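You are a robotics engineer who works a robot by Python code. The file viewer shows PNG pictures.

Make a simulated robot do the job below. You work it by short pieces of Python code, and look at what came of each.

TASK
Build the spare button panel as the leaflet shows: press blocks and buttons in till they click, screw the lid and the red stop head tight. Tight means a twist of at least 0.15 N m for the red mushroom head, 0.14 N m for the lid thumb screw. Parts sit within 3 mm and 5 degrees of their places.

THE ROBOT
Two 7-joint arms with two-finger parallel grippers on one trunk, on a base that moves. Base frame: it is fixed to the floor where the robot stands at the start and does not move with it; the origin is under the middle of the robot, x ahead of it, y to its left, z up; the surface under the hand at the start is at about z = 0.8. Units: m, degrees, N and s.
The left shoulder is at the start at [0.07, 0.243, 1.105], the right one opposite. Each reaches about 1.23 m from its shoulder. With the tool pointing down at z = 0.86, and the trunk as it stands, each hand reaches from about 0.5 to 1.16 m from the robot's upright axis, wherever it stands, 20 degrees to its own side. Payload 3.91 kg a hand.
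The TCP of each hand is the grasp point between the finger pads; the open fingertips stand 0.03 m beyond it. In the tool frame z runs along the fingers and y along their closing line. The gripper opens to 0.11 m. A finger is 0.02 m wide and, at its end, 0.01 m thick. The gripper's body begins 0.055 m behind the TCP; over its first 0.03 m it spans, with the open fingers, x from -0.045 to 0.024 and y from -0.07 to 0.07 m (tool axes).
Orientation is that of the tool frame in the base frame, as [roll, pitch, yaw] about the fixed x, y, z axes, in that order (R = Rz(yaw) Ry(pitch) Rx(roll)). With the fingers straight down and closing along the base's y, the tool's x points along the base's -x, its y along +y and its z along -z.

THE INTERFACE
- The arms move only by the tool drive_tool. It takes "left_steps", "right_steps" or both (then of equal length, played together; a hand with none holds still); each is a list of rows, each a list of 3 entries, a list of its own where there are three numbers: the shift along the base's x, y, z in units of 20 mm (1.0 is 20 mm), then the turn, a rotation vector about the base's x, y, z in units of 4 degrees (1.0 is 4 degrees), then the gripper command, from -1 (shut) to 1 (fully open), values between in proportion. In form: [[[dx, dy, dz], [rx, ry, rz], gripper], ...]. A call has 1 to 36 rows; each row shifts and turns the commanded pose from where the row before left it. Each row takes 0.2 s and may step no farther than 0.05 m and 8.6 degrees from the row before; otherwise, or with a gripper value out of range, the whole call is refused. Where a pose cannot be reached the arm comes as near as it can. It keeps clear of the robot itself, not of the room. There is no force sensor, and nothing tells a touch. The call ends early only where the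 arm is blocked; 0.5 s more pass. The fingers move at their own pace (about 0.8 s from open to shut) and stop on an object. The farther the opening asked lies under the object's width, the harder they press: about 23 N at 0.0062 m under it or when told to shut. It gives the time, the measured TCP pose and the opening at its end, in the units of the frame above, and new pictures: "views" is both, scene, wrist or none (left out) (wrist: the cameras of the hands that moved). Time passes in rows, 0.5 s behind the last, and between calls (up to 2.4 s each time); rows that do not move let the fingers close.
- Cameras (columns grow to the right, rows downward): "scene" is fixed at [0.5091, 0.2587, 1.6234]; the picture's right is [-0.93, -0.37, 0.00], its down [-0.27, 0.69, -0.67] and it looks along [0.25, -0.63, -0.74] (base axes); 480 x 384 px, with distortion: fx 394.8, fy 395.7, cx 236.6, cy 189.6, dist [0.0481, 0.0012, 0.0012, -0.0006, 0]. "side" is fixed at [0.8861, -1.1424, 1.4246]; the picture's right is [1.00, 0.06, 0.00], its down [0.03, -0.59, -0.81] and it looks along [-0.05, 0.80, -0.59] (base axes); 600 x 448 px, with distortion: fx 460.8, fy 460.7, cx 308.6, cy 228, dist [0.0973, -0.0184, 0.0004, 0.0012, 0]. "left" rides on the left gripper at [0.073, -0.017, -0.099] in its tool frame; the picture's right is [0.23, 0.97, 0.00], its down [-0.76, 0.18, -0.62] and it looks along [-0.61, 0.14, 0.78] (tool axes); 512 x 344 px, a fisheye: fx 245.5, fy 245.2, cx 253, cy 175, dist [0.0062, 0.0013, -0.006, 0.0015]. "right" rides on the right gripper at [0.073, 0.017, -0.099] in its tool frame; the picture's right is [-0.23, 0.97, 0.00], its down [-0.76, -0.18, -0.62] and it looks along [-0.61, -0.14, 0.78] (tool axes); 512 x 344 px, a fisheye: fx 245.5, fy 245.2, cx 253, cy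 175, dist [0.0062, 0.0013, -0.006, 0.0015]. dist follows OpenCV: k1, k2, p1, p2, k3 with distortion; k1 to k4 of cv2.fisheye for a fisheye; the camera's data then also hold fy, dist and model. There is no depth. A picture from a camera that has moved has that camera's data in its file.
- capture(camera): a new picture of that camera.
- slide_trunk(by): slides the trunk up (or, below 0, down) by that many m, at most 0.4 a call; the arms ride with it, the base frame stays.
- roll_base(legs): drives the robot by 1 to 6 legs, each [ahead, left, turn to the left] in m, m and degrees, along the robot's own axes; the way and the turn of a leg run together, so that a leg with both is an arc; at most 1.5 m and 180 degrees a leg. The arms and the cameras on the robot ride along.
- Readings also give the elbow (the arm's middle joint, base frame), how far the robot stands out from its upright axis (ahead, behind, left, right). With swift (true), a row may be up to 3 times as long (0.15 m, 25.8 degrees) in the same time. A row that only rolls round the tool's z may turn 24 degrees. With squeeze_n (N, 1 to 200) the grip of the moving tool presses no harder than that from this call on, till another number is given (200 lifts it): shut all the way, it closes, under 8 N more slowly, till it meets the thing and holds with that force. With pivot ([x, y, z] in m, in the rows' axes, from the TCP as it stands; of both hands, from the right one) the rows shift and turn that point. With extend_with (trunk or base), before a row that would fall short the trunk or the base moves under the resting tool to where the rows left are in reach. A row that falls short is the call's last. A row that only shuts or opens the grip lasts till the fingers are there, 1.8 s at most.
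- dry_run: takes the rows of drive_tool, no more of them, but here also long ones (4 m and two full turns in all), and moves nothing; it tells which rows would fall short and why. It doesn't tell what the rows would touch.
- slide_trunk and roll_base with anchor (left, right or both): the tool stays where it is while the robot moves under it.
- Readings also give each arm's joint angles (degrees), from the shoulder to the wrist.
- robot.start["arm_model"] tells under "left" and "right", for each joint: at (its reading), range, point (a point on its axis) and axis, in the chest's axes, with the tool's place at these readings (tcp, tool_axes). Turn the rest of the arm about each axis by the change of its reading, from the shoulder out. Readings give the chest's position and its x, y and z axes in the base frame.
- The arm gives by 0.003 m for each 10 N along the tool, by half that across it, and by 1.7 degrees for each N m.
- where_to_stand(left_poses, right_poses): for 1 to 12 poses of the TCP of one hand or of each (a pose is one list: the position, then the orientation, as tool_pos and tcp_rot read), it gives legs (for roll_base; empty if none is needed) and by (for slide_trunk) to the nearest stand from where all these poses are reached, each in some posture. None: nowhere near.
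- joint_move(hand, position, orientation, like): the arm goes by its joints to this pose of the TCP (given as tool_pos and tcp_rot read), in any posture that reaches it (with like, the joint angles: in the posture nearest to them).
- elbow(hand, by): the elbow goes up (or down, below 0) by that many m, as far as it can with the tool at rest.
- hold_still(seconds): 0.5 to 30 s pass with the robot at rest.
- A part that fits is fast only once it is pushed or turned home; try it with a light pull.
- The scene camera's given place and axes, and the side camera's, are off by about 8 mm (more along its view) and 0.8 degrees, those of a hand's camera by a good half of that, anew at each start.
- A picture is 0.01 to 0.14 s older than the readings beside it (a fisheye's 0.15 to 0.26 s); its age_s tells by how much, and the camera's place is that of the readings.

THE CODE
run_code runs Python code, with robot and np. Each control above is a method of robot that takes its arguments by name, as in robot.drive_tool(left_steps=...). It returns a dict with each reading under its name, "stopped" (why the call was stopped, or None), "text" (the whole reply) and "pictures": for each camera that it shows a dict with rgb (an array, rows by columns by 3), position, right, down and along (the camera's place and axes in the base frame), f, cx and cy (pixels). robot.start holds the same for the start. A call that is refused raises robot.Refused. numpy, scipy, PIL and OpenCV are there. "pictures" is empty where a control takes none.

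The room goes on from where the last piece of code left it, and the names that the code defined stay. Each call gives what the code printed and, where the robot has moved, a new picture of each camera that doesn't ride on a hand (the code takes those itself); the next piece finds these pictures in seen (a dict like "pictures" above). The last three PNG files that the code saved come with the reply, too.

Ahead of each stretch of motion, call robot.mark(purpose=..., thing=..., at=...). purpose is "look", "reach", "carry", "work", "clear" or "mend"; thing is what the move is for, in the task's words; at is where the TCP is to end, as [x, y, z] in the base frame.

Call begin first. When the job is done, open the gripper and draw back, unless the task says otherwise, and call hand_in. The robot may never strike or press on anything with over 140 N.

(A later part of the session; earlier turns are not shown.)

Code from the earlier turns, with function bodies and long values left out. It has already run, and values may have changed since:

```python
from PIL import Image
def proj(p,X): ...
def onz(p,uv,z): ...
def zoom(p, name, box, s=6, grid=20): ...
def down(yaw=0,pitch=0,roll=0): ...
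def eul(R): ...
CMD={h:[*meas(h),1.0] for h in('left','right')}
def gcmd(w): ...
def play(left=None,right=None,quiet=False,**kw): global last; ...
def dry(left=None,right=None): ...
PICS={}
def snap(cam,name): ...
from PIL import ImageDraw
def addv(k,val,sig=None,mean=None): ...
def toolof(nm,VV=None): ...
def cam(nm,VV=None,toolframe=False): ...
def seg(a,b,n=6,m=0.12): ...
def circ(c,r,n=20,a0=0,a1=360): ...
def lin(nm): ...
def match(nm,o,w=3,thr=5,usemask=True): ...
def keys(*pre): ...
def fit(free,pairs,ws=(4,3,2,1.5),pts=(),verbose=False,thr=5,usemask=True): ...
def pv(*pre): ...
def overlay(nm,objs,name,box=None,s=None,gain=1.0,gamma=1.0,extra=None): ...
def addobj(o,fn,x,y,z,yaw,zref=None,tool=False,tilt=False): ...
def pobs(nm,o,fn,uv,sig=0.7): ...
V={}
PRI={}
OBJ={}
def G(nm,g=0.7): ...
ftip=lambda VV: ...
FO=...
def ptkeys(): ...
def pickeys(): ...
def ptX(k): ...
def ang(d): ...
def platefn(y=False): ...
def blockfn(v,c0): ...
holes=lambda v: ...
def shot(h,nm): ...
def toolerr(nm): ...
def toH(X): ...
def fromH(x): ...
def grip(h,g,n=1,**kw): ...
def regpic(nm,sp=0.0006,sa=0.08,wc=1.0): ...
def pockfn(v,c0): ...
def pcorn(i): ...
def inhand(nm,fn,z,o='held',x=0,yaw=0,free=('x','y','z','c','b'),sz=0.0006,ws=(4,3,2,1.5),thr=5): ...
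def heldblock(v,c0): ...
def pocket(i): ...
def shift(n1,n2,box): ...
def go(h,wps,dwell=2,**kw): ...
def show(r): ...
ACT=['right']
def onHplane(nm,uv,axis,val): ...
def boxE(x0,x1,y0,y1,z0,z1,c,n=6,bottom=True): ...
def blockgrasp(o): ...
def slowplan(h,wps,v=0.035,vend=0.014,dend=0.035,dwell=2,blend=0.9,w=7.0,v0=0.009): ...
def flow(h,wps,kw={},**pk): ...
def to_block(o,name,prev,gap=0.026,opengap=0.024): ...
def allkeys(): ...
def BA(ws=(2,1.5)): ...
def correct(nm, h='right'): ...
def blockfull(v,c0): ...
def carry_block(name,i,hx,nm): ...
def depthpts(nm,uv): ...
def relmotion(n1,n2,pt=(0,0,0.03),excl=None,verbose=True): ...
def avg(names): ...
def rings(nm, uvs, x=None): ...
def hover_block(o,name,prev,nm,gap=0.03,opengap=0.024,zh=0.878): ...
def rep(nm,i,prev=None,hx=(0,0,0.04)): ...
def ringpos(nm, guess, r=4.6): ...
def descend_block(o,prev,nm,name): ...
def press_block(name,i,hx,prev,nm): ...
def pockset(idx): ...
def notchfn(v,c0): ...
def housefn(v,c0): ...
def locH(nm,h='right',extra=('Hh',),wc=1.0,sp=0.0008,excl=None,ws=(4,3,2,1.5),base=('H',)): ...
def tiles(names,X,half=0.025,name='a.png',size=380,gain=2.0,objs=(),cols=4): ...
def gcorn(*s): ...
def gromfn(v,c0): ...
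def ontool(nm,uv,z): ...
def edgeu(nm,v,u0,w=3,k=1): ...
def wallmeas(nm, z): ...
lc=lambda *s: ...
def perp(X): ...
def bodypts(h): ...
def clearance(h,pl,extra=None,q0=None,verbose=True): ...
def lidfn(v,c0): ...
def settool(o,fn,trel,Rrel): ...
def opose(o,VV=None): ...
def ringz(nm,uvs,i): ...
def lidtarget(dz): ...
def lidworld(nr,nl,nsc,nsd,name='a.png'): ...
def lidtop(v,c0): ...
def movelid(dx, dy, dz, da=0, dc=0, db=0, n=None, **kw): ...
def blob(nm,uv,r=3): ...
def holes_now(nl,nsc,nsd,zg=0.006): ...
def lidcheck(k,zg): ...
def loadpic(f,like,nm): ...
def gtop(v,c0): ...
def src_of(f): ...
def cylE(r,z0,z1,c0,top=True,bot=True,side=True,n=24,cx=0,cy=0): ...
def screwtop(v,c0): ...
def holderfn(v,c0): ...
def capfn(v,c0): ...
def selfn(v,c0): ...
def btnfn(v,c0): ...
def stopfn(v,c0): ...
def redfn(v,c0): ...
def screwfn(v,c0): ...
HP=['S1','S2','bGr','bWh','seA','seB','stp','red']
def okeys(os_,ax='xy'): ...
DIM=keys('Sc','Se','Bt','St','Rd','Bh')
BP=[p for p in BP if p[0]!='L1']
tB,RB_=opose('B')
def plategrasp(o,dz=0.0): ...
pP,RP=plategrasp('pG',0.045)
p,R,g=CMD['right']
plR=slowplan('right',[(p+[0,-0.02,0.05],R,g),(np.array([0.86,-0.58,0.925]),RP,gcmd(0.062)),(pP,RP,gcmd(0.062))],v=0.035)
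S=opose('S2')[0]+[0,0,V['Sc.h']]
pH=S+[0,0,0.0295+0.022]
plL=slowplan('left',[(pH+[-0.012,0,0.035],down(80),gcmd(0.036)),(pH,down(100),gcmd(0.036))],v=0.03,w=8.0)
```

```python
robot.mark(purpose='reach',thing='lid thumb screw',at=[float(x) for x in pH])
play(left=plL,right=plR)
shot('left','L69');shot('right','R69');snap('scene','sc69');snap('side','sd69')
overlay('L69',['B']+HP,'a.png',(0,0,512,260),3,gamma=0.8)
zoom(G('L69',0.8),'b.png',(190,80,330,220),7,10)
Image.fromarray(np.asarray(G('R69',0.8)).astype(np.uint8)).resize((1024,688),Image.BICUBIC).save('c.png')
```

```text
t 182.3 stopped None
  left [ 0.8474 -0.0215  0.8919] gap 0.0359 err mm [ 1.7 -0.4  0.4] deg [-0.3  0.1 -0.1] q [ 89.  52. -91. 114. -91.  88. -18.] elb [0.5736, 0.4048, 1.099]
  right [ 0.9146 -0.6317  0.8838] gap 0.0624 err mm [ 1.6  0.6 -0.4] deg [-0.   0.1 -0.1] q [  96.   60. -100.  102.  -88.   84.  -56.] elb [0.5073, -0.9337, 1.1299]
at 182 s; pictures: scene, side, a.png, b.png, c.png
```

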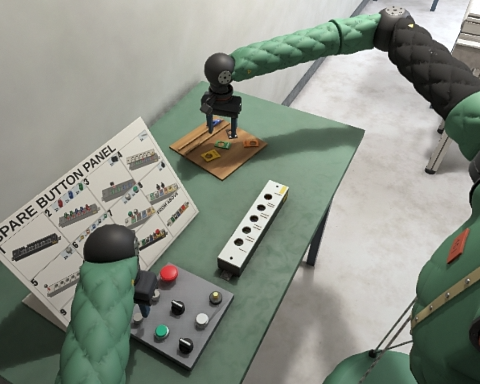

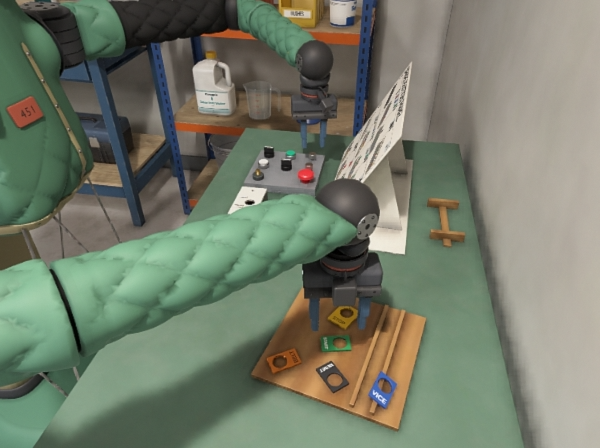

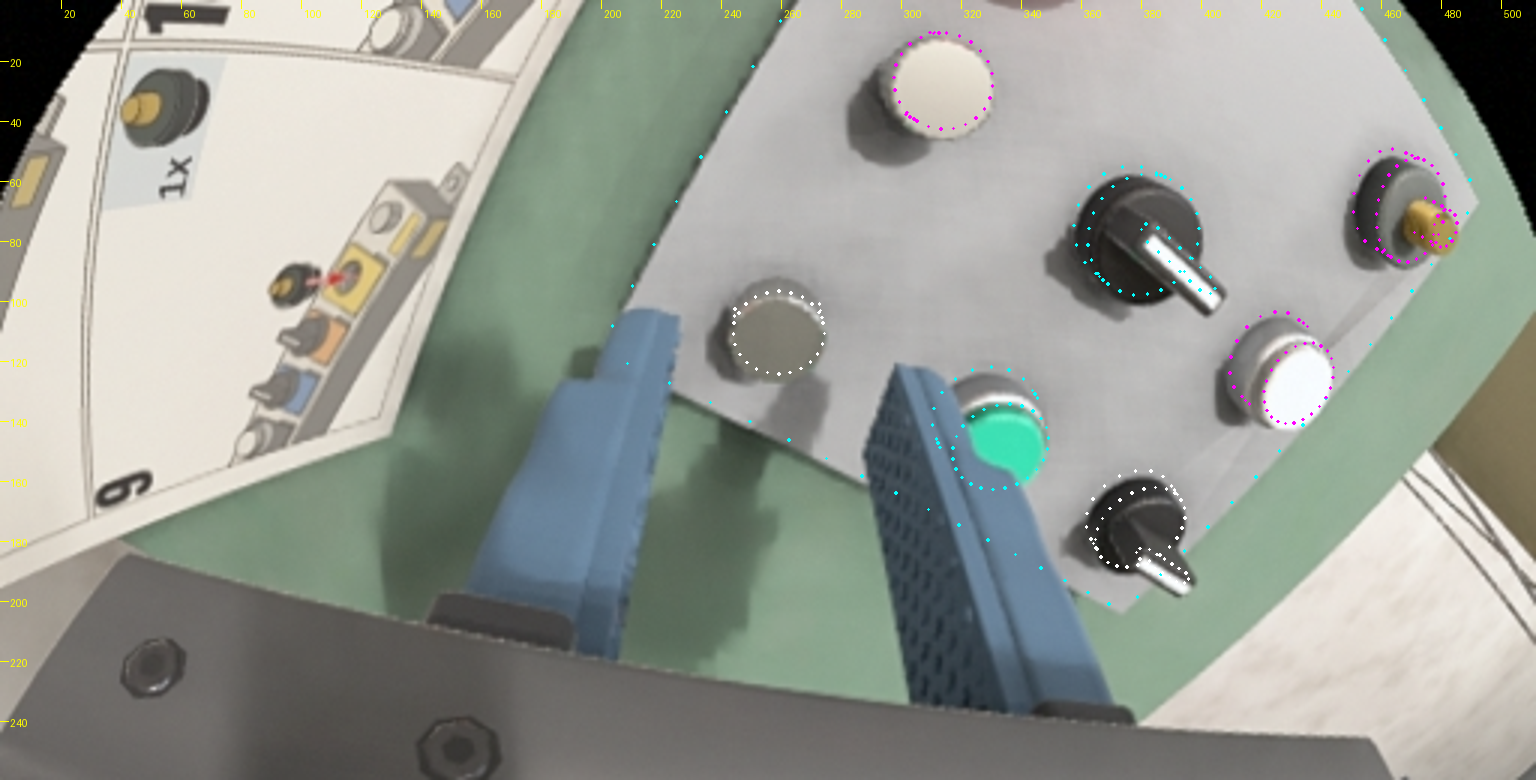

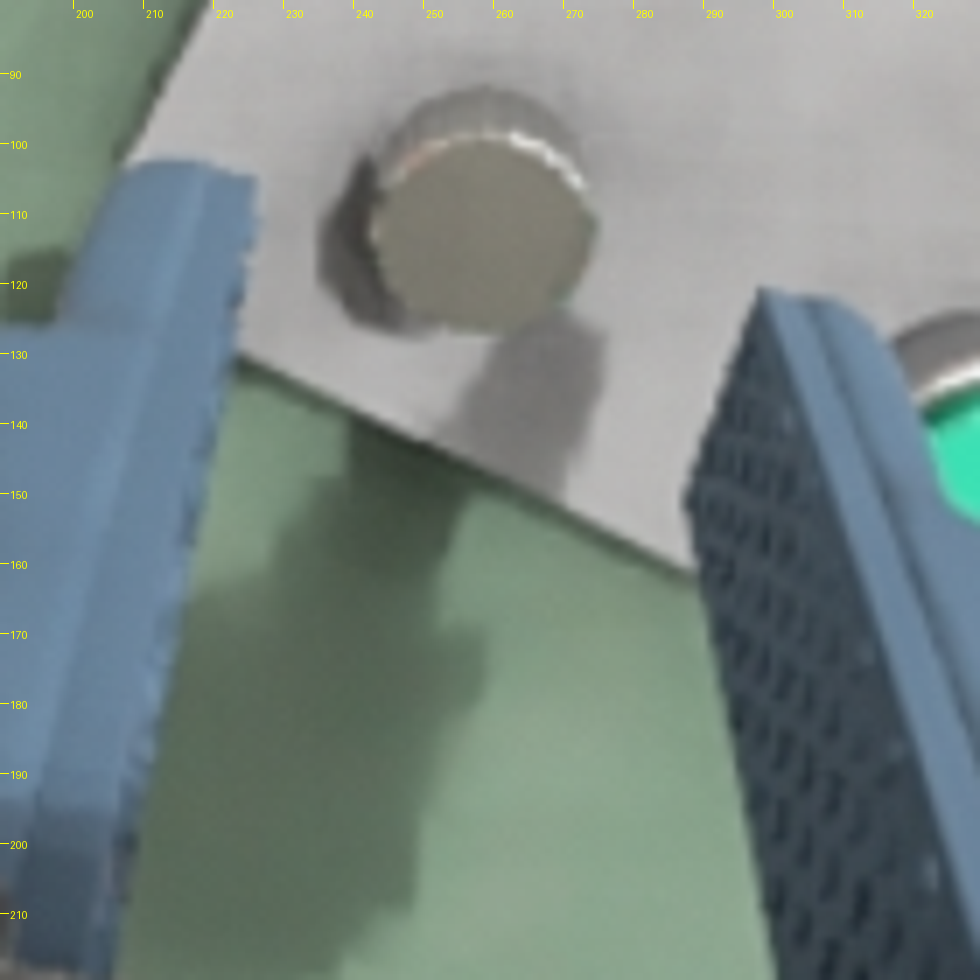

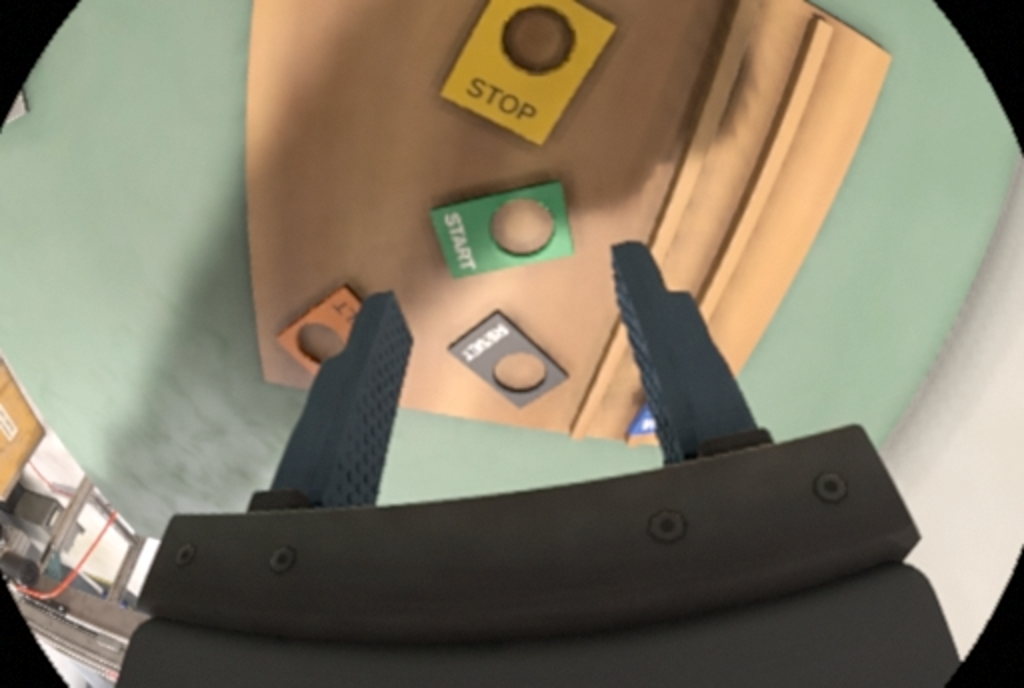

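```python
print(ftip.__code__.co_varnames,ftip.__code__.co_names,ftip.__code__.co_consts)
print([ (f if not isinstance(f,dict) else {k:(v if not callable(v) else 'fn') for k,v in f.items()}) for f in FO][:20])
pv('F');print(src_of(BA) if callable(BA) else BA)
print(PICS['L69'].get('gap'),PICS['L2'].get('gap'),PICS['L0'].get('gap'))
```

```text
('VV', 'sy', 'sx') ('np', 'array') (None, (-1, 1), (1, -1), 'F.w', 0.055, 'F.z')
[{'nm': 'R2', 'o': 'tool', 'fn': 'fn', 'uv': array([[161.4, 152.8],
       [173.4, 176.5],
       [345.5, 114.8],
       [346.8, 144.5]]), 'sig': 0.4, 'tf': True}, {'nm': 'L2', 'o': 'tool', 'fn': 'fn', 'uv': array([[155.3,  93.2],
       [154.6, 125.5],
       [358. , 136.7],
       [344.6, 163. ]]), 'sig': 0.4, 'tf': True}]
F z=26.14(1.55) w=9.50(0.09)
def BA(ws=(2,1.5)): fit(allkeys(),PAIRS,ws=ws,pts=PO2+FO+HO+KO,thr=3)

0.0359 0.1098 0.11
at 182 s; pictures: none, as the robot has not moved
```

```python
def tipobs(nm,gap,items,sig=0.5):
    def fn(v,items=items,gap=gap): return np.array([[sx*v['F.w'],sy*gap/2,v['F.z']] for sx,sy,_ in items])
    return pobs(nm,'tool',fn,np.array([u for _,_,u in items],float),sig)
o=tipobs('L69',0.036,[(1,-1,(226.0,104.6)),(1,1,(298.0,120.6)),(-1,1,(287.2,150.5))]);print({k:v for k,v in o.items() if k!='fn'})
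print(proj(cam('L69',toolframe=True),o['fn'](V)))
FO2=[f for f in FO if f['nm']=='L2']+[o]
PICS['L69']['excl']=[]
fit(keys('P_L69'),[('L69',o_) for o_ in ['B']+HP if o_!='red'],ws=(4,3,2));toolerr('L69')
BP+= [('L69',o_) for o_ in ['B']+HP if o_!='red']
fit(okeys(['B'],'xyzc')+okeys(HP)+okeys(['seA','seB'],'c')+DIM+keys('P_L0','P_L2','P_L69','C_left'),BP+[('L2','H')],ws=(3,2,1.5,1.5),pts=FO2)
pv('B',*HP);pv('Sc','Se','Bt','St','Rd','Bh');pv('P_L0','P_L2','P_L69','C_left');toolerr('L69')
tB,RB_=opose('B')
for o in HP: print(o,np.round((opose(o)[0]-tB)@RB_*1e3,1))
overlay('L69',['B']+HP,'a.png',(190,0,512,220),4.5,gamma=0.8)
t,R=toolof('L69');print('S2 top in tool',np.round((opose('S2')[0]+[0,0,V['Sc.h']]-t)@R*1e3,2))
for f in FO2: print(proj(cam(f['nm'],toolframe=True),f['fn'](V))-f['uv'])
```

```text
{'nm': 'L69', 'o': 'tool', 'uv': array([[226. , 104.6],
       [298. , 120.6],
       [287.2, 150.5]]), 'sig': 0.5, 'tf': True}
[[227.2098 104.9571]
 [296.8639 120.1572]
 [285.9744 150.3724]]
L69 tool [ 0.8476 -0.0229  0.8904] minus cmd mm [ 1.8 -1.8 -1.1] deg [-0.24  0.2  -0.03] | reading-cam [-0.2  1.4  1.5]
B l=15.35(0.04) w=6.83(0.03) h=21.92(0.09) x=779.93(0.07) y=-73.92(0.08) c=-6.42(0.06) z=822.20(0.08)
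S1 x=839.32(0.09) y=-80.68(0.10) c=-6.50(0.00) z=0.00(0.00)
S2 x=845.83(0.11) y=-20.91(0.11) c=-6.50(0.00) z=0.00(0.00)
bGr x=786.35(0.11) y=-14.97(0.10) c=-6.50(0.00) z=0.00(0.00)
bWh x=720.21(0.10) y=-68.15(0.09) c=-6.50(0.00) z=0.00(0.00)
seA x=727.08(0.10) y=-7.88(0.09) c=-6.39(0.70) z=0.00(0.00)
seB x=780.26(0.08) y=-74.60(0.08) c=-6.32(0.60) z=0.00(0.00)
stp x=713.73(0.07) y=-127.02(0.08) c=-6.50(0.00) z=0.00(0.00)
red x=834.62(0.17) y=-136.36(0.18) c=-6.50(0.00) z=0.00(0.00)
Sc r=9.28(0.03) h=17.76(0.15) z0=2.00(1.00)
Se r=14.22(0.04) h0=9.65(0.14) w=1.74(0.05) l=11.63(0.10) h=25.56(0.15)
Bt r=11.74(0.05) h=15.16(0.12) R=14.11(0.07) h0=8.00(2.00)
St R=14.28(0.05) h0=9.90(0.12) r=5.08(0.07) h=22.81(0.13)
Rd h=22.71(0.24) R=19.85(0.10)
Bh w=89.76(0.07) l=89.96(0.07)
P_L0 x=-1.12(0.45) y=-1.44(0.38) z=-0.57(0.48) a=-0.01(0.07) b=0.03(0.07) c=-0.08(0.06)
P_L2 x=-2.16(0.30) y=-0.23(0.23) z=-0.29(0.34) a=0.00(0.07) b=0.03(0.07) c=0.13(0.05)
P_L69 x=-0.80(0.16) y=-1.47(0.17) z=-0.92(0.26) a=-0.09(0.07) b=-0.05(0.07) c=0.04(0.05)
C_left x=-16.15(0.22) y=0.84(0.21) z=12.32(0.23) a=0.02(0.07) b=0.06(0.08) c=-0.03(0.06)
L69 tool [ 0.8476 -0.023   0.8908] minus cmd mm [ 1.8 -1.9 -0.8] deg [-0.19  0.17 -0.1 ] | reading-cam [-0.2  1.5  1.1]
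S1 [59.8 -0.1  0. ]
S2 [59.6 60.1  0. ]
bGr [-0.2 59.3  0. ]
bWh [-60.  -1.   0.]
seA [-59.9  59.7   0. ]
seB [ 0.4 -0.6  0. ]
stp [-59.8 -60.2   0. ]
red [ 61.3 -55.9   0. ]
S2 top in tool [-2.46  1.19 50.8 ]
[[ 0.3459 -0.1243]
 [-0.1041  0.3362]
 [ 0.2914 -0.0551]
 [-0.0177  0.4351]]
[[ 1.4211  0.4667]
 [-0.8676 -0.3016]
 [-1.0155  0.0148]]
at 182 s; pictures: a.png
```

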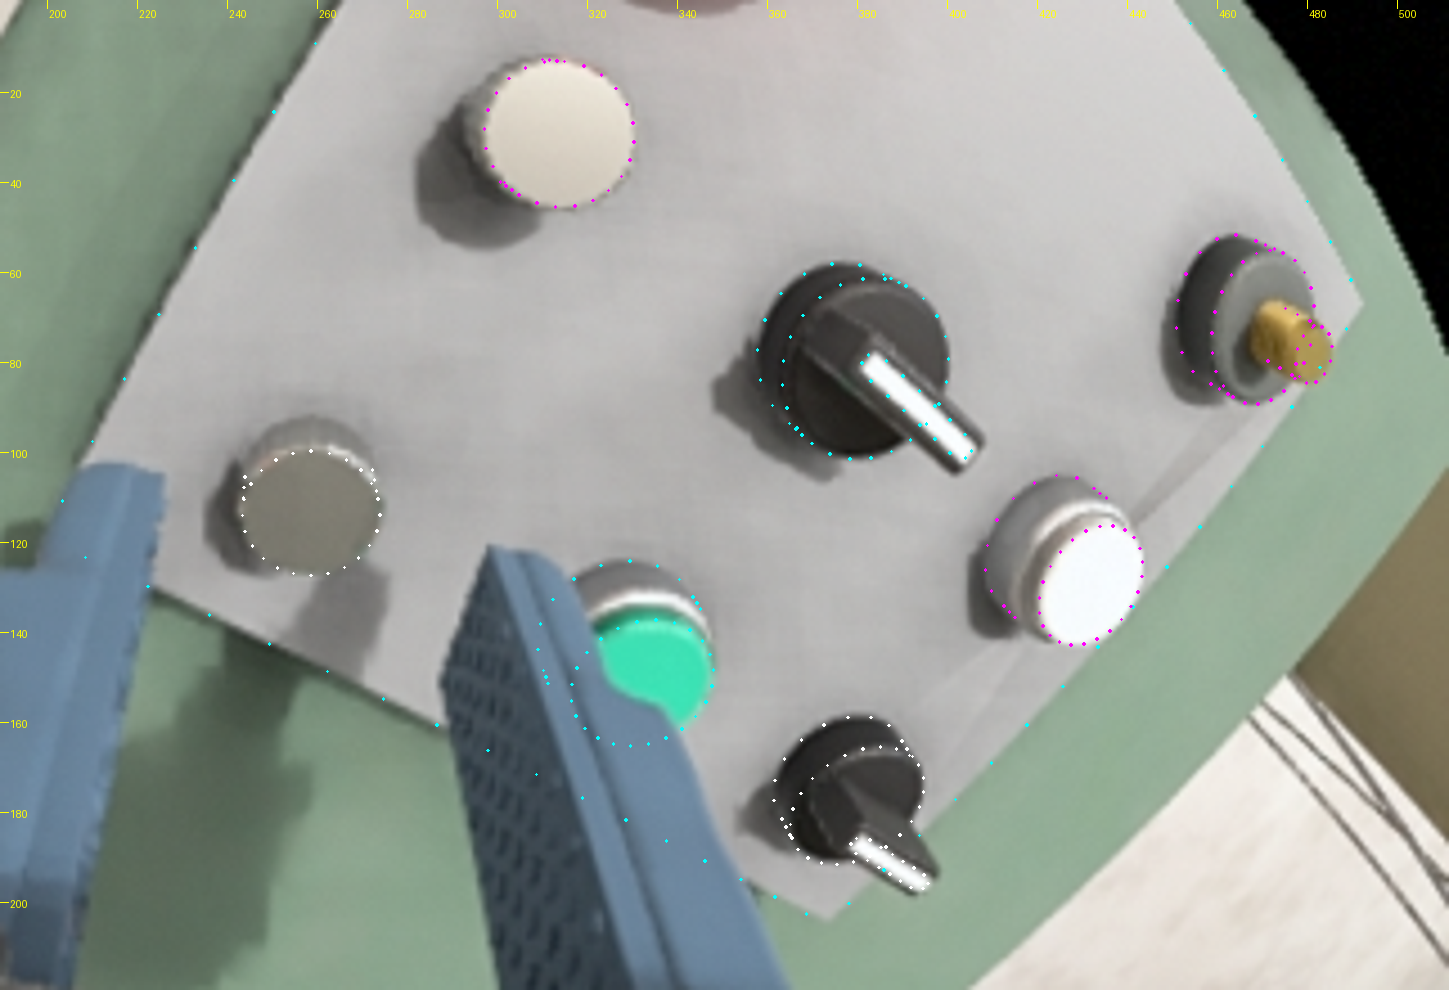

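```python
addv('F.g',0.0,0.001);addv('FL.z',V['F.z'],0.003)
def tipobs(nm,gap,items,sig=0.4,zk='FL.z'):
    def fn(v,items=items,gap=gap): return np.array([[sx*v['F.w'],sy*(gap+v['F.g'])/2,v[zk]] for sx,sy,_ in items])
    return pobs(nm,'tool',fn,np.array([u for _,_,u in items],float),sig)
FO2=[tipobs('L2',0.11,[(1,-1,(155.3,93.2)),(-1,-1,(154.6,125.5)),(1,1,(358,136.7)),(-1,1,(344.6,163))]),tipobs('L69',0.036,[(1,-1,(226.0,104.6)),(1,1,(298.0,120.6)),(-1,1,(287.2,150.5))])]
def screwfn(v,c0): return cylE(v['Sc.r'],v['Sc.z0'],v['Sc.h'],c0,bot=True)
OBJ['S1']['fn']=OBJ['S2']['fn']=screwfn
X=opose('S2')[0];c=cam('L69');dn=(c['position']-X)[:2];dn/=np.linalg.norm(dn)
for z in(0,0.002,0.004,0.006,0.008): print(z,proj(c,X+np.r_[dn*V['Sc.r'],z]))
V['Sc.z0']=0.004;PRI['Sc.z0']=(0.004,0.003)
fit(okeys(['B'],'xyzc')+okeys(HP)+okeys(['seA','seB'],'c')+DIM+keys('P_L0','P_L2','P_L69','C_left')+['F.g','FL.z'],BP+[('L2','H')],ws=(2,1.5,1.5),pts=FO2)
pv('B','S2','Sc','F','FL');pv('P_L0','P_L2','P_L69','C_left');toolerr('L69')
t,R=toolof('L69');print('S2 top in tool',np.round((opose('S2')[0]+[0,0,V['Sc.h']]-t)@R*1e3,2))
for f in FO2: print(np.round(proj(cam(f['nm'],toolframe=True),f['fn'](V))-f['uv'],2).tolist())
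tiles(['L69','R46','sd0','sc0'],opose('S1')[0]+[0,0,0.01],half=0.02,size=400,gain=1.0,objs=['S1'],cols=4)
```

```text
0 [[257.2056  90.3499]]
0.002 [[257.2652  91.3158]]
0.004 [[257.3262  92.3046]]
0.006 [[257.3886  93.3169]]
0.008 [[257.4523  94.3536]]
B l=15.35(0.04) w=6.83(0.03) h=21.92(0.09) x=779.93(0.07) y=-73.93(0.08) c=-6.41(0.06) z=822.20(0.08)
S2 x=845.92(0.10) y=-21.03(0.11) c=-6.50(0.00) z=0.00(0.00)
Sc r=9.28(0.03) h=17.81(0.15) z0=4.15(0.20)
F z=26.14(1.55) w=9.50(0.09) g=1.79(0.32)
FL z=28.34(0.61)
P_L0 x=-0.55(0.46) y=-1.36(0.38) z=-0.36(0.53) a=-0.00(0.07) b=0.02(0.07) c=-0.07(0.06)
P_L2 x=-1.48(0.33) y=-0.15(0.23) z=-0.11(0.47) a=-0.01(0.07) b=0.03(0.07) c=0.13(0.05)
P_L69 x=-1.13(0.16) y=-0.68(0.23) z=-0.70(0.45) a=-0.08(0.07) b=-0.02(0.07) c=0.03(0.05)
C_left x=-15.14(0.29) y=0.60(0.21) z=12.68(0.47) a=-0.00(0.07) b=-0.01(0.08) c=-0.05(0.06)
L69 tool [ 0.8473 -0.0222  0.891 ] minus cmd mm [ 1.5 -1.1 -0.5] deg [-0.19  0.19 -0.11] | reading-cam [0.1 0.7 0.9]
S2 top in tool [-1.47  0.92 50.98]
[[0.27, -0.01], [-0.16, -0.09], [0.04, 0.02], [-0.05, 0.06]]
[[0.09, 0.36], [-0.0, 0.06], [-0.04, -0.18]]
at 182 s; pictures: a.png
```

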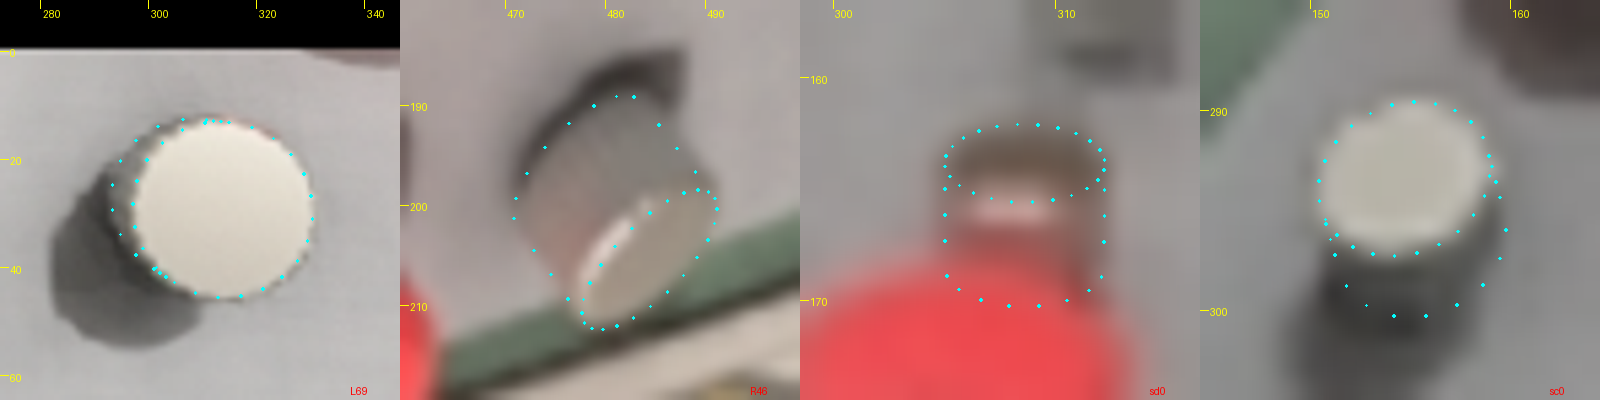

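```python
ACT[:]=['left']
def locB(nm,objs=None,ws=(4,3,2,1.5),excl=()):
    p=snap('left',nm);regpic(nm);p['excl']=list(excl)
    for s in 'xyz': PRI['P_%s.%s'%(nm,s)]=(V['P_%s.%s'%(nm,s)],0.0015)
    fit(keys('P_'+nm),[(nm,o) for o in (objs or ['B']+HP)],ws=ws,thr=3);toolerr(nm);return toolof(nm)
t,R=toolof('L69');S=opose('S2')[0]+[0,0,V['Sc.h']]
p,Rc_,g=CMD['left'];tgt=p+(S+[0,0,0.0185]-t)
robot.mark(purpose='reach',thing='lid thumb screw',at=[float(x) for x in tgt])
go('left',[(tgt,None,None)],v=0.012)
t,R=locB('L70',['B','S1','S2','seB','stp','bWh','seA'])
e=(S-t)@R;print('S2 top in tool',np.round(e*1e3,2))
overlay('L70',['B']+HP,'a.png',(190,0,512,220),4.5,gamma=0.8)
if abs(e[0])<0.0009 and abs(e[1])<0.0012:
    grip('left',-1);shot('left','L71');zoom(G('L71',0.8),'b.png',(190,80,330,220),7,10)
```

```text
t 183.8 stopped None
  left [ 0.8457 -0.0205  0.8591] gap 0.0359 err mm [ 1.3 -0.6  0. ] deg [-0.3  0.1 -0.1] q [ 89.  52. -94. 114. -93.  86. -18.] elb [0.5745, 0.4061, 1.0944]
L70 tool [ 0.8464 -0.0224  0.8585] minus cmd mm [ 2.  -2.5 -0.5] deg [-0.15  0.22 -0.13] | reading-cam [-0.7  1.9  0.6]
S2 top in tool [-1.5   0.2  18.52]
at 184 s; pictures: scene, side, a.png
```

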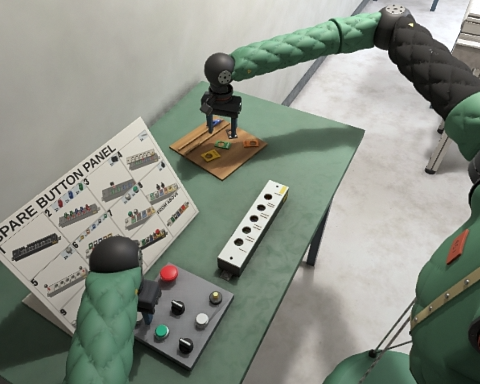

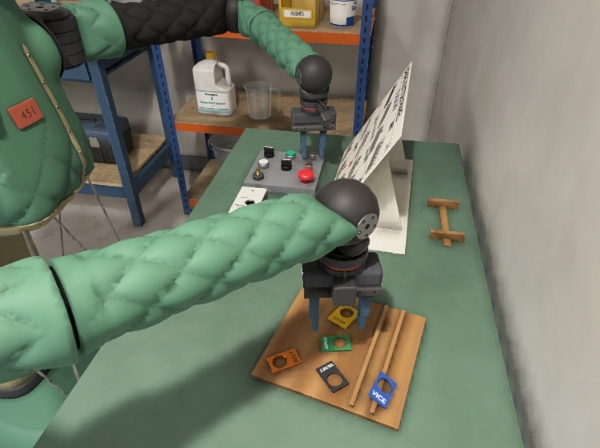

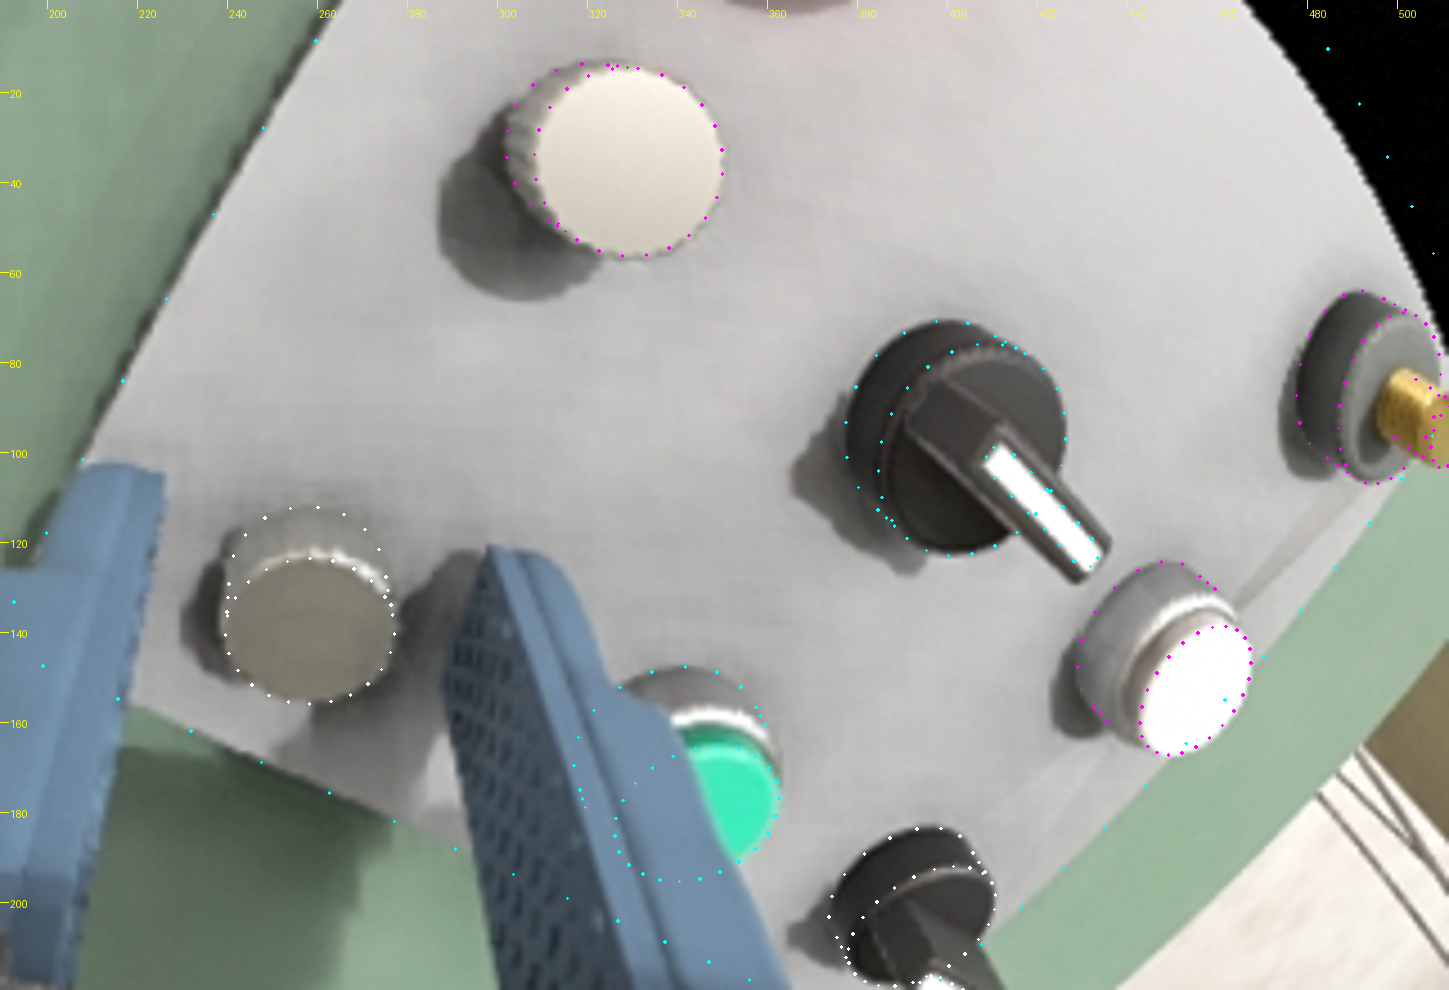

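```python
p,Rc_,g=CMD['left'];tgt=p+R@np.array([-0.0014,0.0002,0])
play(left=[(tgt,Rc_,g)]*2+[(tgt,Rc_,-1)]*4)
t,R=locB('L71',['B','S1','seB','stp','bWh'])
fit(['S2.x','S2.y'],[('L71','S2')],ws=(2,1.5),usemask=False,thr=3);pv('S2')
S=opose('S2')[0]+[0,0,V['Sc.h']];e=(S-t)@R;print('S2 top in tool',np.round(e*1e3,2))
overlay('L71',['S2'],'a.png',(210,90,310,190),9,gamma=0.8)
```

```text
t 185.6 stopped None
  left [ 0.8454 -0.0186  0.8598] gap 0.0185 err mm [1.4 0.  0.8] deg [-0.2  0.2 -0.1] q [ 89.  52. -94. 114. -93.  86. -18.] elb [0.5727, 0.4066, 1.0936]
L71 tool [ 0.846  -0.0212  0.8594] minus cmd mm [ 2.  -2.6  0.3] deg [-0.06  0.22 -0.13] | reading-cam [-0.6  2.6  0.4]
S2 x=845.62(0.06) y=-21.22(0.06) c=-6.50(0.00) z=0.00(0.00)
S2 top in tool [-0.09  0.26 19.36]
at 186 s; pictures: scene, side, a.png
```

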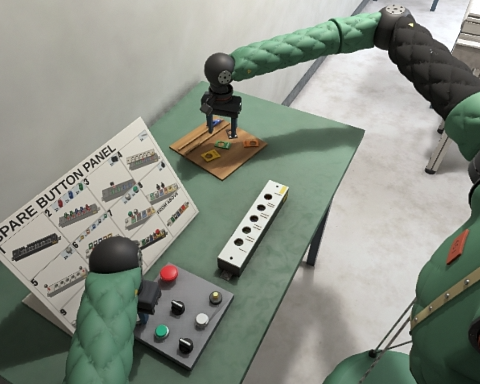

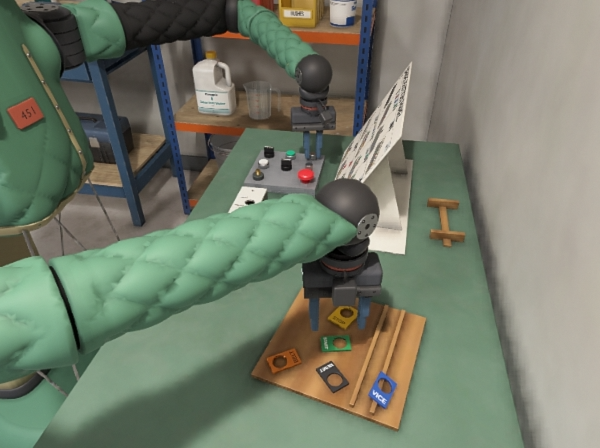

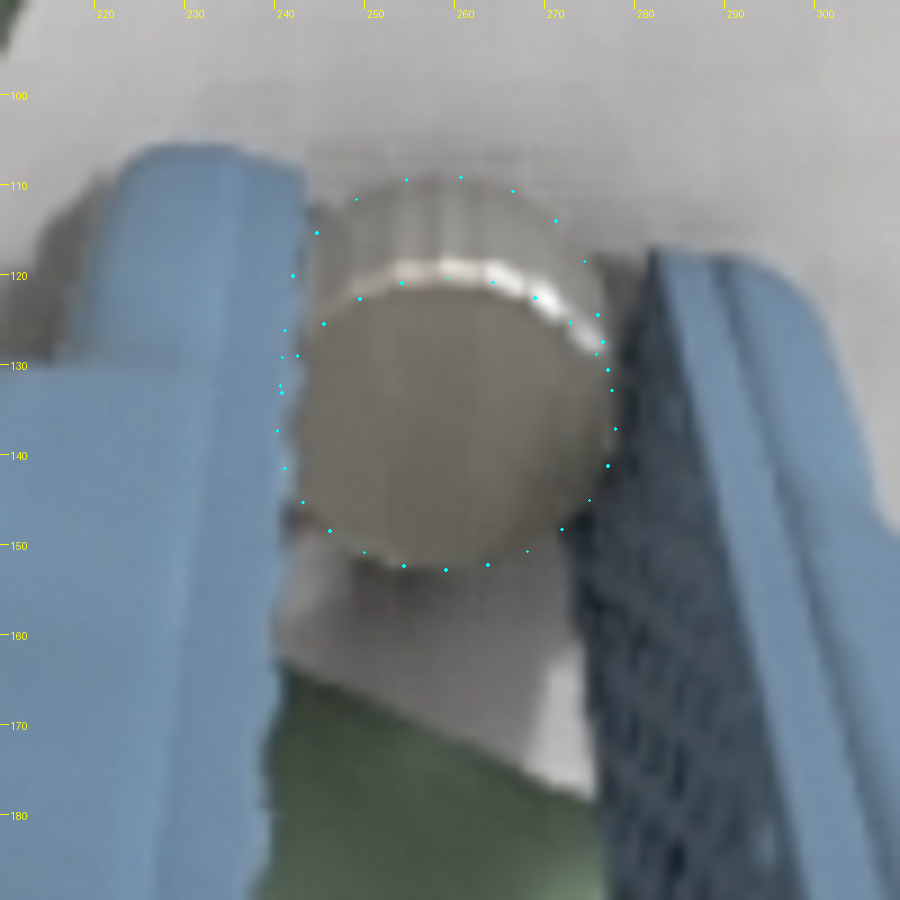

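```python
addobj('Sh',lambda v,c0: cylE(v['Sc.r'],v['Sc.z0']-v['Sc.h'],0,c0,side=False),e[0],e[1],e[2],0,tool=True,tilt=True);OBJ['Sh']['flip']=True
def lid_static(v,c0): return lidfn(v,c0)
addobj('Ls',lid_static,-0.0005,-0.0004,0.0048,0,tilt=True);OBJ['Ls']['parent']='H'
tS,RS=opose('Ls');hL=tS+RS@np.array([V['Ld.sx'],V['Ld.sy1'],0]);hR=tS+RS@np.array([V['Ld.sx'],-V['Ld.sy0'],0]);print(hL,hR)
p,Rc_,g=CMD['left'];hv=hL+[0,0,0.068]
wps=[(p+[0,0,0.03],Rc_,-1),(p+[-0.012,-0.018,0.068],down(112),-1),((p+hv)/2+[0,0,0.042],down(180),-1),(hv+[0,0,0.008],down(240),-1),(hv,down(245),-1)]
pl=slowplan('left',wps,v=0.03,w=8.2,blend=0.5,v0=0.008);print(len(pl));clearance('left',pl)
print(np.round(np.array([x[0] for x in pl[:8]])-p,4))
robot.mark(purpose='carry',thing='lid thumb screw',at=[float(x) for x in hv])
play(left=pl)
shot('left','L72');snap('scene','sc72');snap('side','sd72')
overlay('L72',['Ls','Sh'],'a.png',(100,0,420,250),4,gamma=0.9)
tiles(['sc72','sd72'],hv-[0,0,0.04],half=0.04,size=600,gain=1.0,name='b.png')
```

```text
[ 0.7166 -0.2248  0.846 ] [ 0.6878 -0.4887  0.846 ]
23
min hand-leaflet 0.037 hand-wall 0.337 forearm axis-leaflet 0.204 lowest 0.840 elbow z 1.096 ikerr 0.0000 [ 95.  34. -93. 125. -87.  87. 156.]
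[[-0.      0.      0.0112]
 [-0.0013 -0.0019  0.0302]
 [-0.0083 -0.0124  0.0561]
 [-0.0153 -0.0234  0.0681]
 [-0.0214 -0.0335  0.0683]
 [-0.0278 -0.044   0.0685]
 [-0.0339 -0.0541  0.0686]
 [-0.04   -0.0641  0.0688]]
t 190.3 stopped None
  left [ 0.7183 -0.2249  0.9145] gap 0.0185 err mm [ 1.7 -0.1  0.5] deg [ 0.1  0.4 -0.3] q [ 93.  34. -92. 125. -89.  88. 155.] elb [0.681, 0.2754, 1.1217]
at 190 s; pictures: scene, side, a.png, b.png
```

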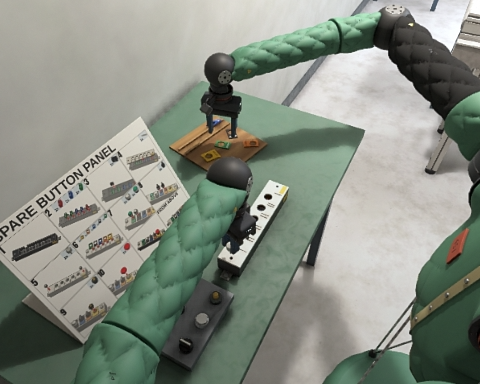

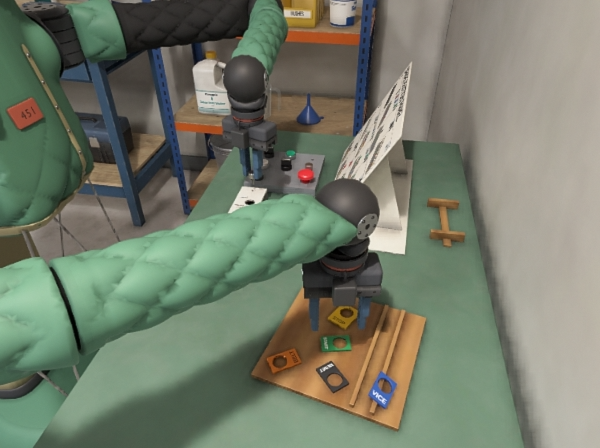

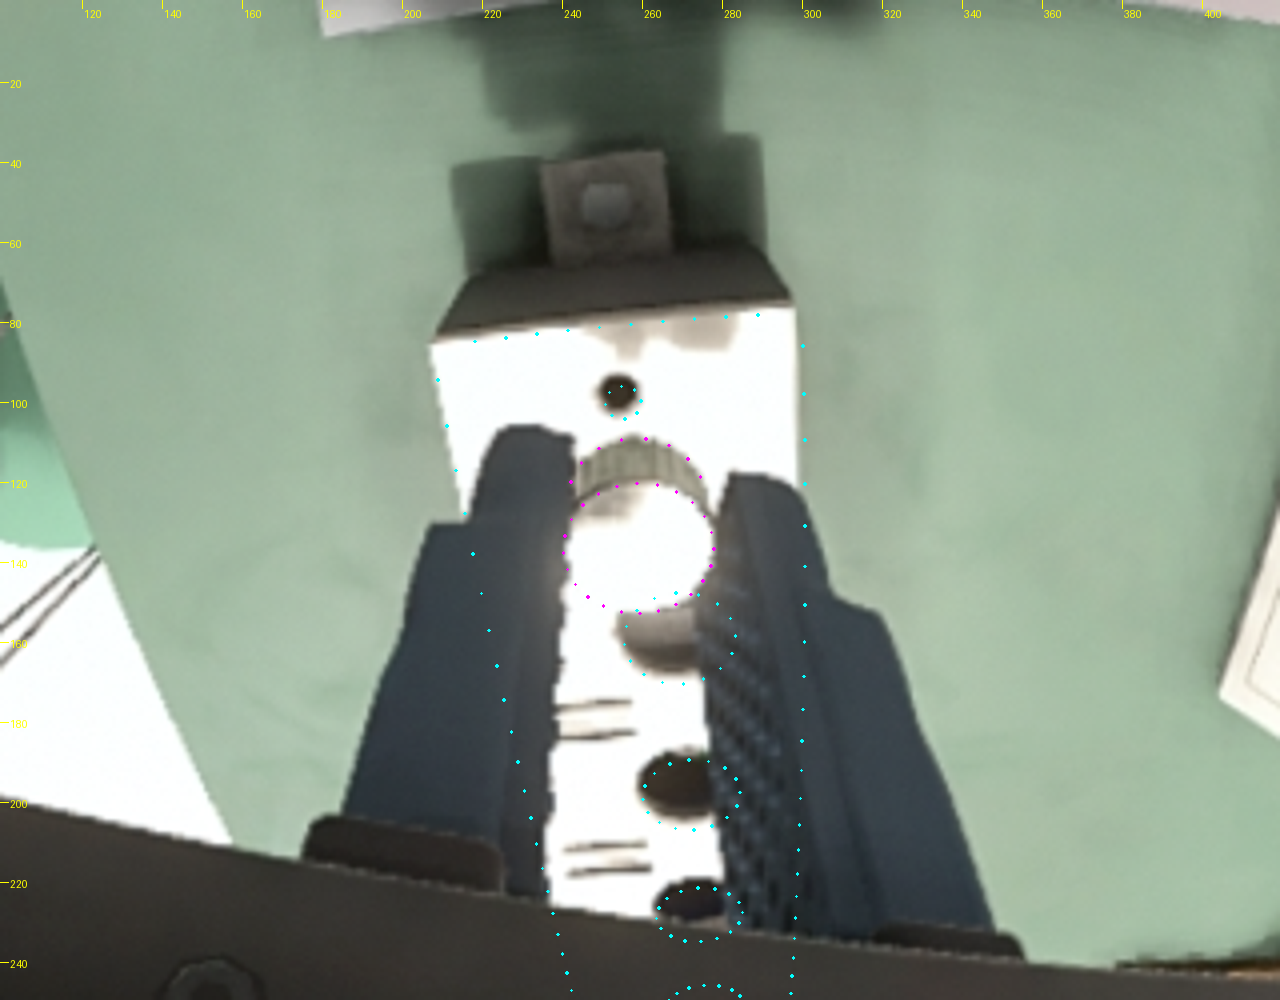

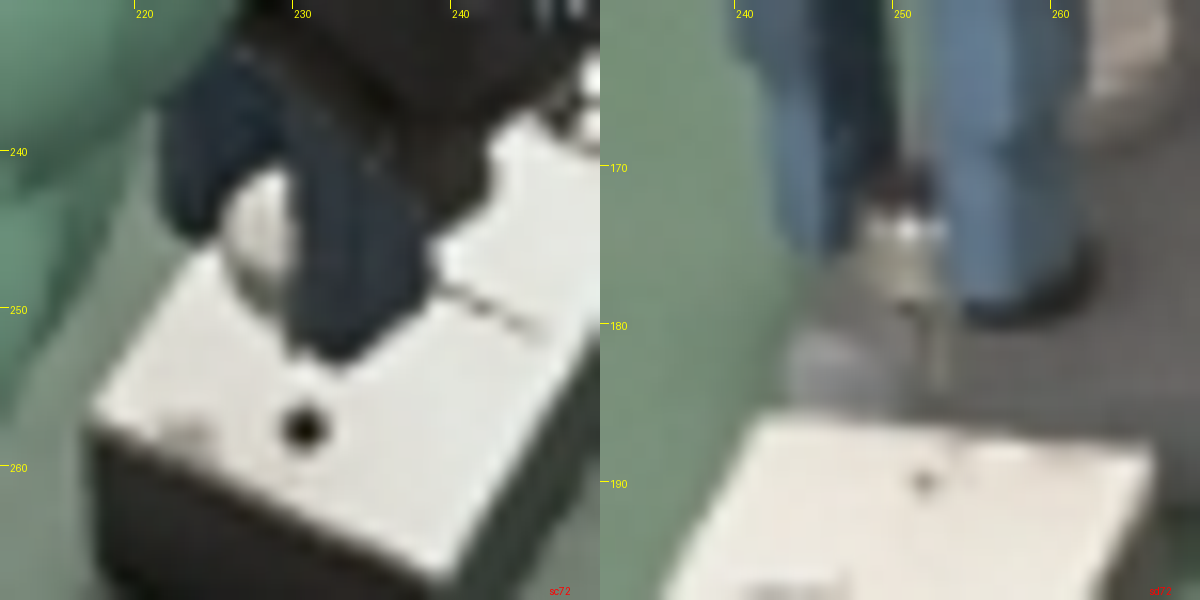

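```python
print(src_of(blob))
def locL(nm,h='left',objs=('Ls',),excl=((238,104,282,156),),sp=0.001,ws=(4,3,2,1.5),new=True):
    if new: snap(h,nm)
    regpic(nm);p=PICS[nm];p['excl']=list(excl)
    for s in 'xyz': PRI['P_%s.%s'%(nm,s)]=(V['P_%s.%s'%(nm,s)],sp if s=='z' else 0.003)
    fit(keys('P_'+nm),[(nm,o) for o in objs],ws=ws,thr=3);toolerr(nm);return toolof(nm)
t,R=locL('L72',new=False)
u=blob('L72',np.array([254,97.5]),8);print(u,proj(cam('L72'),hL))
print('hole in tool (fit)',np.round((hL-t)@R*1e3,2))
X=onz(cam('L72'),u,hL[2])[0];print('hole in tool (blob)',np.round((X-t)@R*1e3,2))
for dz in(-0.001,0.001):
    X=onz(cam('L72'),u,hL[2]+dz)[0];print(dz,np.round((X-t)@R*1e3,2))
fit(['Sh.x','Sh.y'],[('L72','Sh')],ws=(2,1.5),usemask=False,thr=3) if PICS['L72'].pop('excl') else None;pv('Sh')
overlay('L72',['Ls','Sh'],'a.png',(190,60,320,240),6,gamma=1.0)
tip=t+R@np.array([V['Sh.x'],V['Sh.y'],V['Sh.z']+0.032])
for n in('sd72','sc72'): print(n,proj(cam(n),tip),proj(cam(n),hL))
```

```text
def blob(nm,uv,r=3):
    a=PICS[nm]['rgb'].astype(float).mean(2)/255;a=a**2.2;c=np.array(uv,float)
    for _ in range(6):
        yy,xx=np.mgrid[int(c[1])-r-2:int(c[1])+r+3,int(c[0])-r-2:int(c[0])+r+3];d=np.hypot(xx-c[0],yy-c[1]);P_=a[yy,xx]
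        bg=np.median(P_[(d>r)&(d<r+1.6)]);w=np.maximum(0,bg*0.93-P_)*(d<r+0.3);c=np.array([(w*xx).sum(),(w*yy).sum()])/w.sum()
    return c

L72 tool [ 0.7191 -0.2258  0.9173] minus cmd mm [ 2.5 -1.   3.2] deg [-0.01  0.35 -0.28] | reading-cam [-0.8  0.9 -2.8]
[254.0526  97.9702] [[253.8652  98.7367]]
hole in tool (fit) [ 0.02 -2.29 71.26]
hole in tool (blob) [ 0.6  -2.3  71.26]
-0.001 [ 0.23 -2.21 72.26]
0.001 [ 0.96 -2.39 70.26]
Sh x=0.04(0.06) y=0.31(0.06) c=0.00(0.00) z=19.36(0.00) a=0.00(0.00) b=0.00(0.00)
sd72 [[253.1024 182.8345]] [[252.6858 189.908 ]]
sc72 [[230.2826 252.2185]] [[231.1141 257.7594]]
at 190 s; pictures: a.png
```

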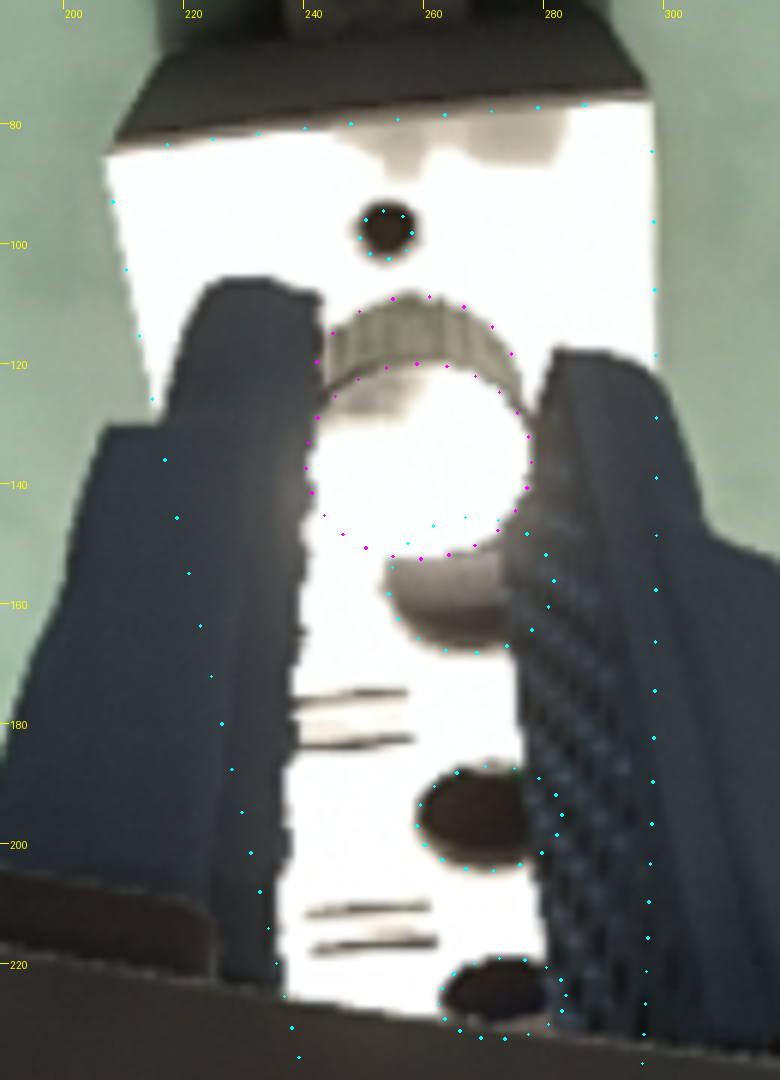

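```python
for k,v,s in(('Lq.w',0.030,0.0001),('Lq.l',0.146,0.0003),('Lq.r',0.01125,0.0002),('Lq.sr',0.0034,0.0003),('Lq.sy',0.1327,0.0003),('Lq.hx',0.006,0.0003),('Lq.y1',0.084,0.0002),('Lq.y2',0.042,0.0002),('Lq.y3',0,0.0002),('Lq.y4',-0.042,0.0002),('Lq.y5',-0.086,0.0003),('bl.v',0.0003,0.0005)): addv(k,v,s)
def lidq(v,c0):
    b=v['bl.v'];w,l=v['Lq.w']+b,v['Lq.l']+b
    E=[seg((s*w,-l,0),(s*w,l,0),70,0.01) for s in(1,-1)]+[seg((-w,s*l,0),(w,s*l,0),12) for s in(1,-1)]
    return E+[circ((v['Lq.hx'],v['Lq.y%d'%i],0),v['Lq.r']-b,24) for i in range(1,6)]+[circ((0,s*v['Lq.sy'],0),v['Lq.sr']-b,16) for s in(1,-1)]
OBJ['Ls']['fn']=lidq
PICS['L72']['excl']=[(238,104,282,156)]
print(PRI['P_L72.z'],PICS['L72']['position'],PICS['L72'].get('tp'))
PRI['P_L72.z']=(PRI['P_L72.z'][0],0.004)
fit(keys('P_L72')+['bl.v','Lq.sr'],[('L72','Ls')],ws=(3,2,1.5,1.5),thr=3);pv('bl','P_L72','Lq');toolerr('L72')
t,R=toolof('L72');tS,RS=opose('Ls');hL=tS+RS@np.array([0,V['Lq.sy'],0]);print('hole in tool (fit)',np.round((hL-t)@R*1e3,2))
X=onz(cam('L72'),u,hL[2])[0];print('hole in tool (blob)',np.round((X-t)@R*1e3,2))
M=match('L72','Ls',w=1.5,thr=3);print({k:np.shape(v) for k,v in M.items()})
overlay('L72',['Ls'],'a.png',(190,60,320,240),6,gamma=1.0)
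im=Image.open('a.png');d=ImageDraw.Draw(im)
for q in M['q']: x,y=(q[0]-190+.5)*6,(q[1]-60+.5)*6;d.ellipse([x-2,y-2,x+2,y+2],fill=(255,0,0))
im.save('a.png')
```

```text
(-0.0003847217141744741, 0.001) [ 0.736  -0.154   1.0138] [ 0.7183 -0.2249  0.9145]
bl v=0.14(0.08)
P_L72 x=-0.68(0.13) y=1.04(0.17) z=2.11(0.33) a=0.01(0.08) b=0.06(0.08) c=-0.07(0.07)
Lq w=30.00(0.00) l=146.00(0.00) r=11.25(0.00) sr=3.44(0.11) sy=132.70(0.00) hx=6.00(0.00) y1=84.00(0.00) y2=42.00(0.00) y3=0.00(0.00) y4=-42.00(0.00) y5=-86.00(0.00)
L72 tool [ 0.719  -0.2262  0.917 ] minus cmd mm [ 2.4 -1.4  2.9] deg [ 0.03  0.35 -0.35] | reading-cam [-0.7  1.3 -2.5]
hole in tool (fit) [ 0.4  -2.2  70.93]
hole in tool (blob) [ 0.71 -2.33 70.93]
{'nm': (), 'o': (), 'c0': (3,), 'ok': (316,), 'q': (316, 2), 'n': (316, 2), 'wt': (316,), 'tf': ()}
at 190 s; pictures: a.png
```

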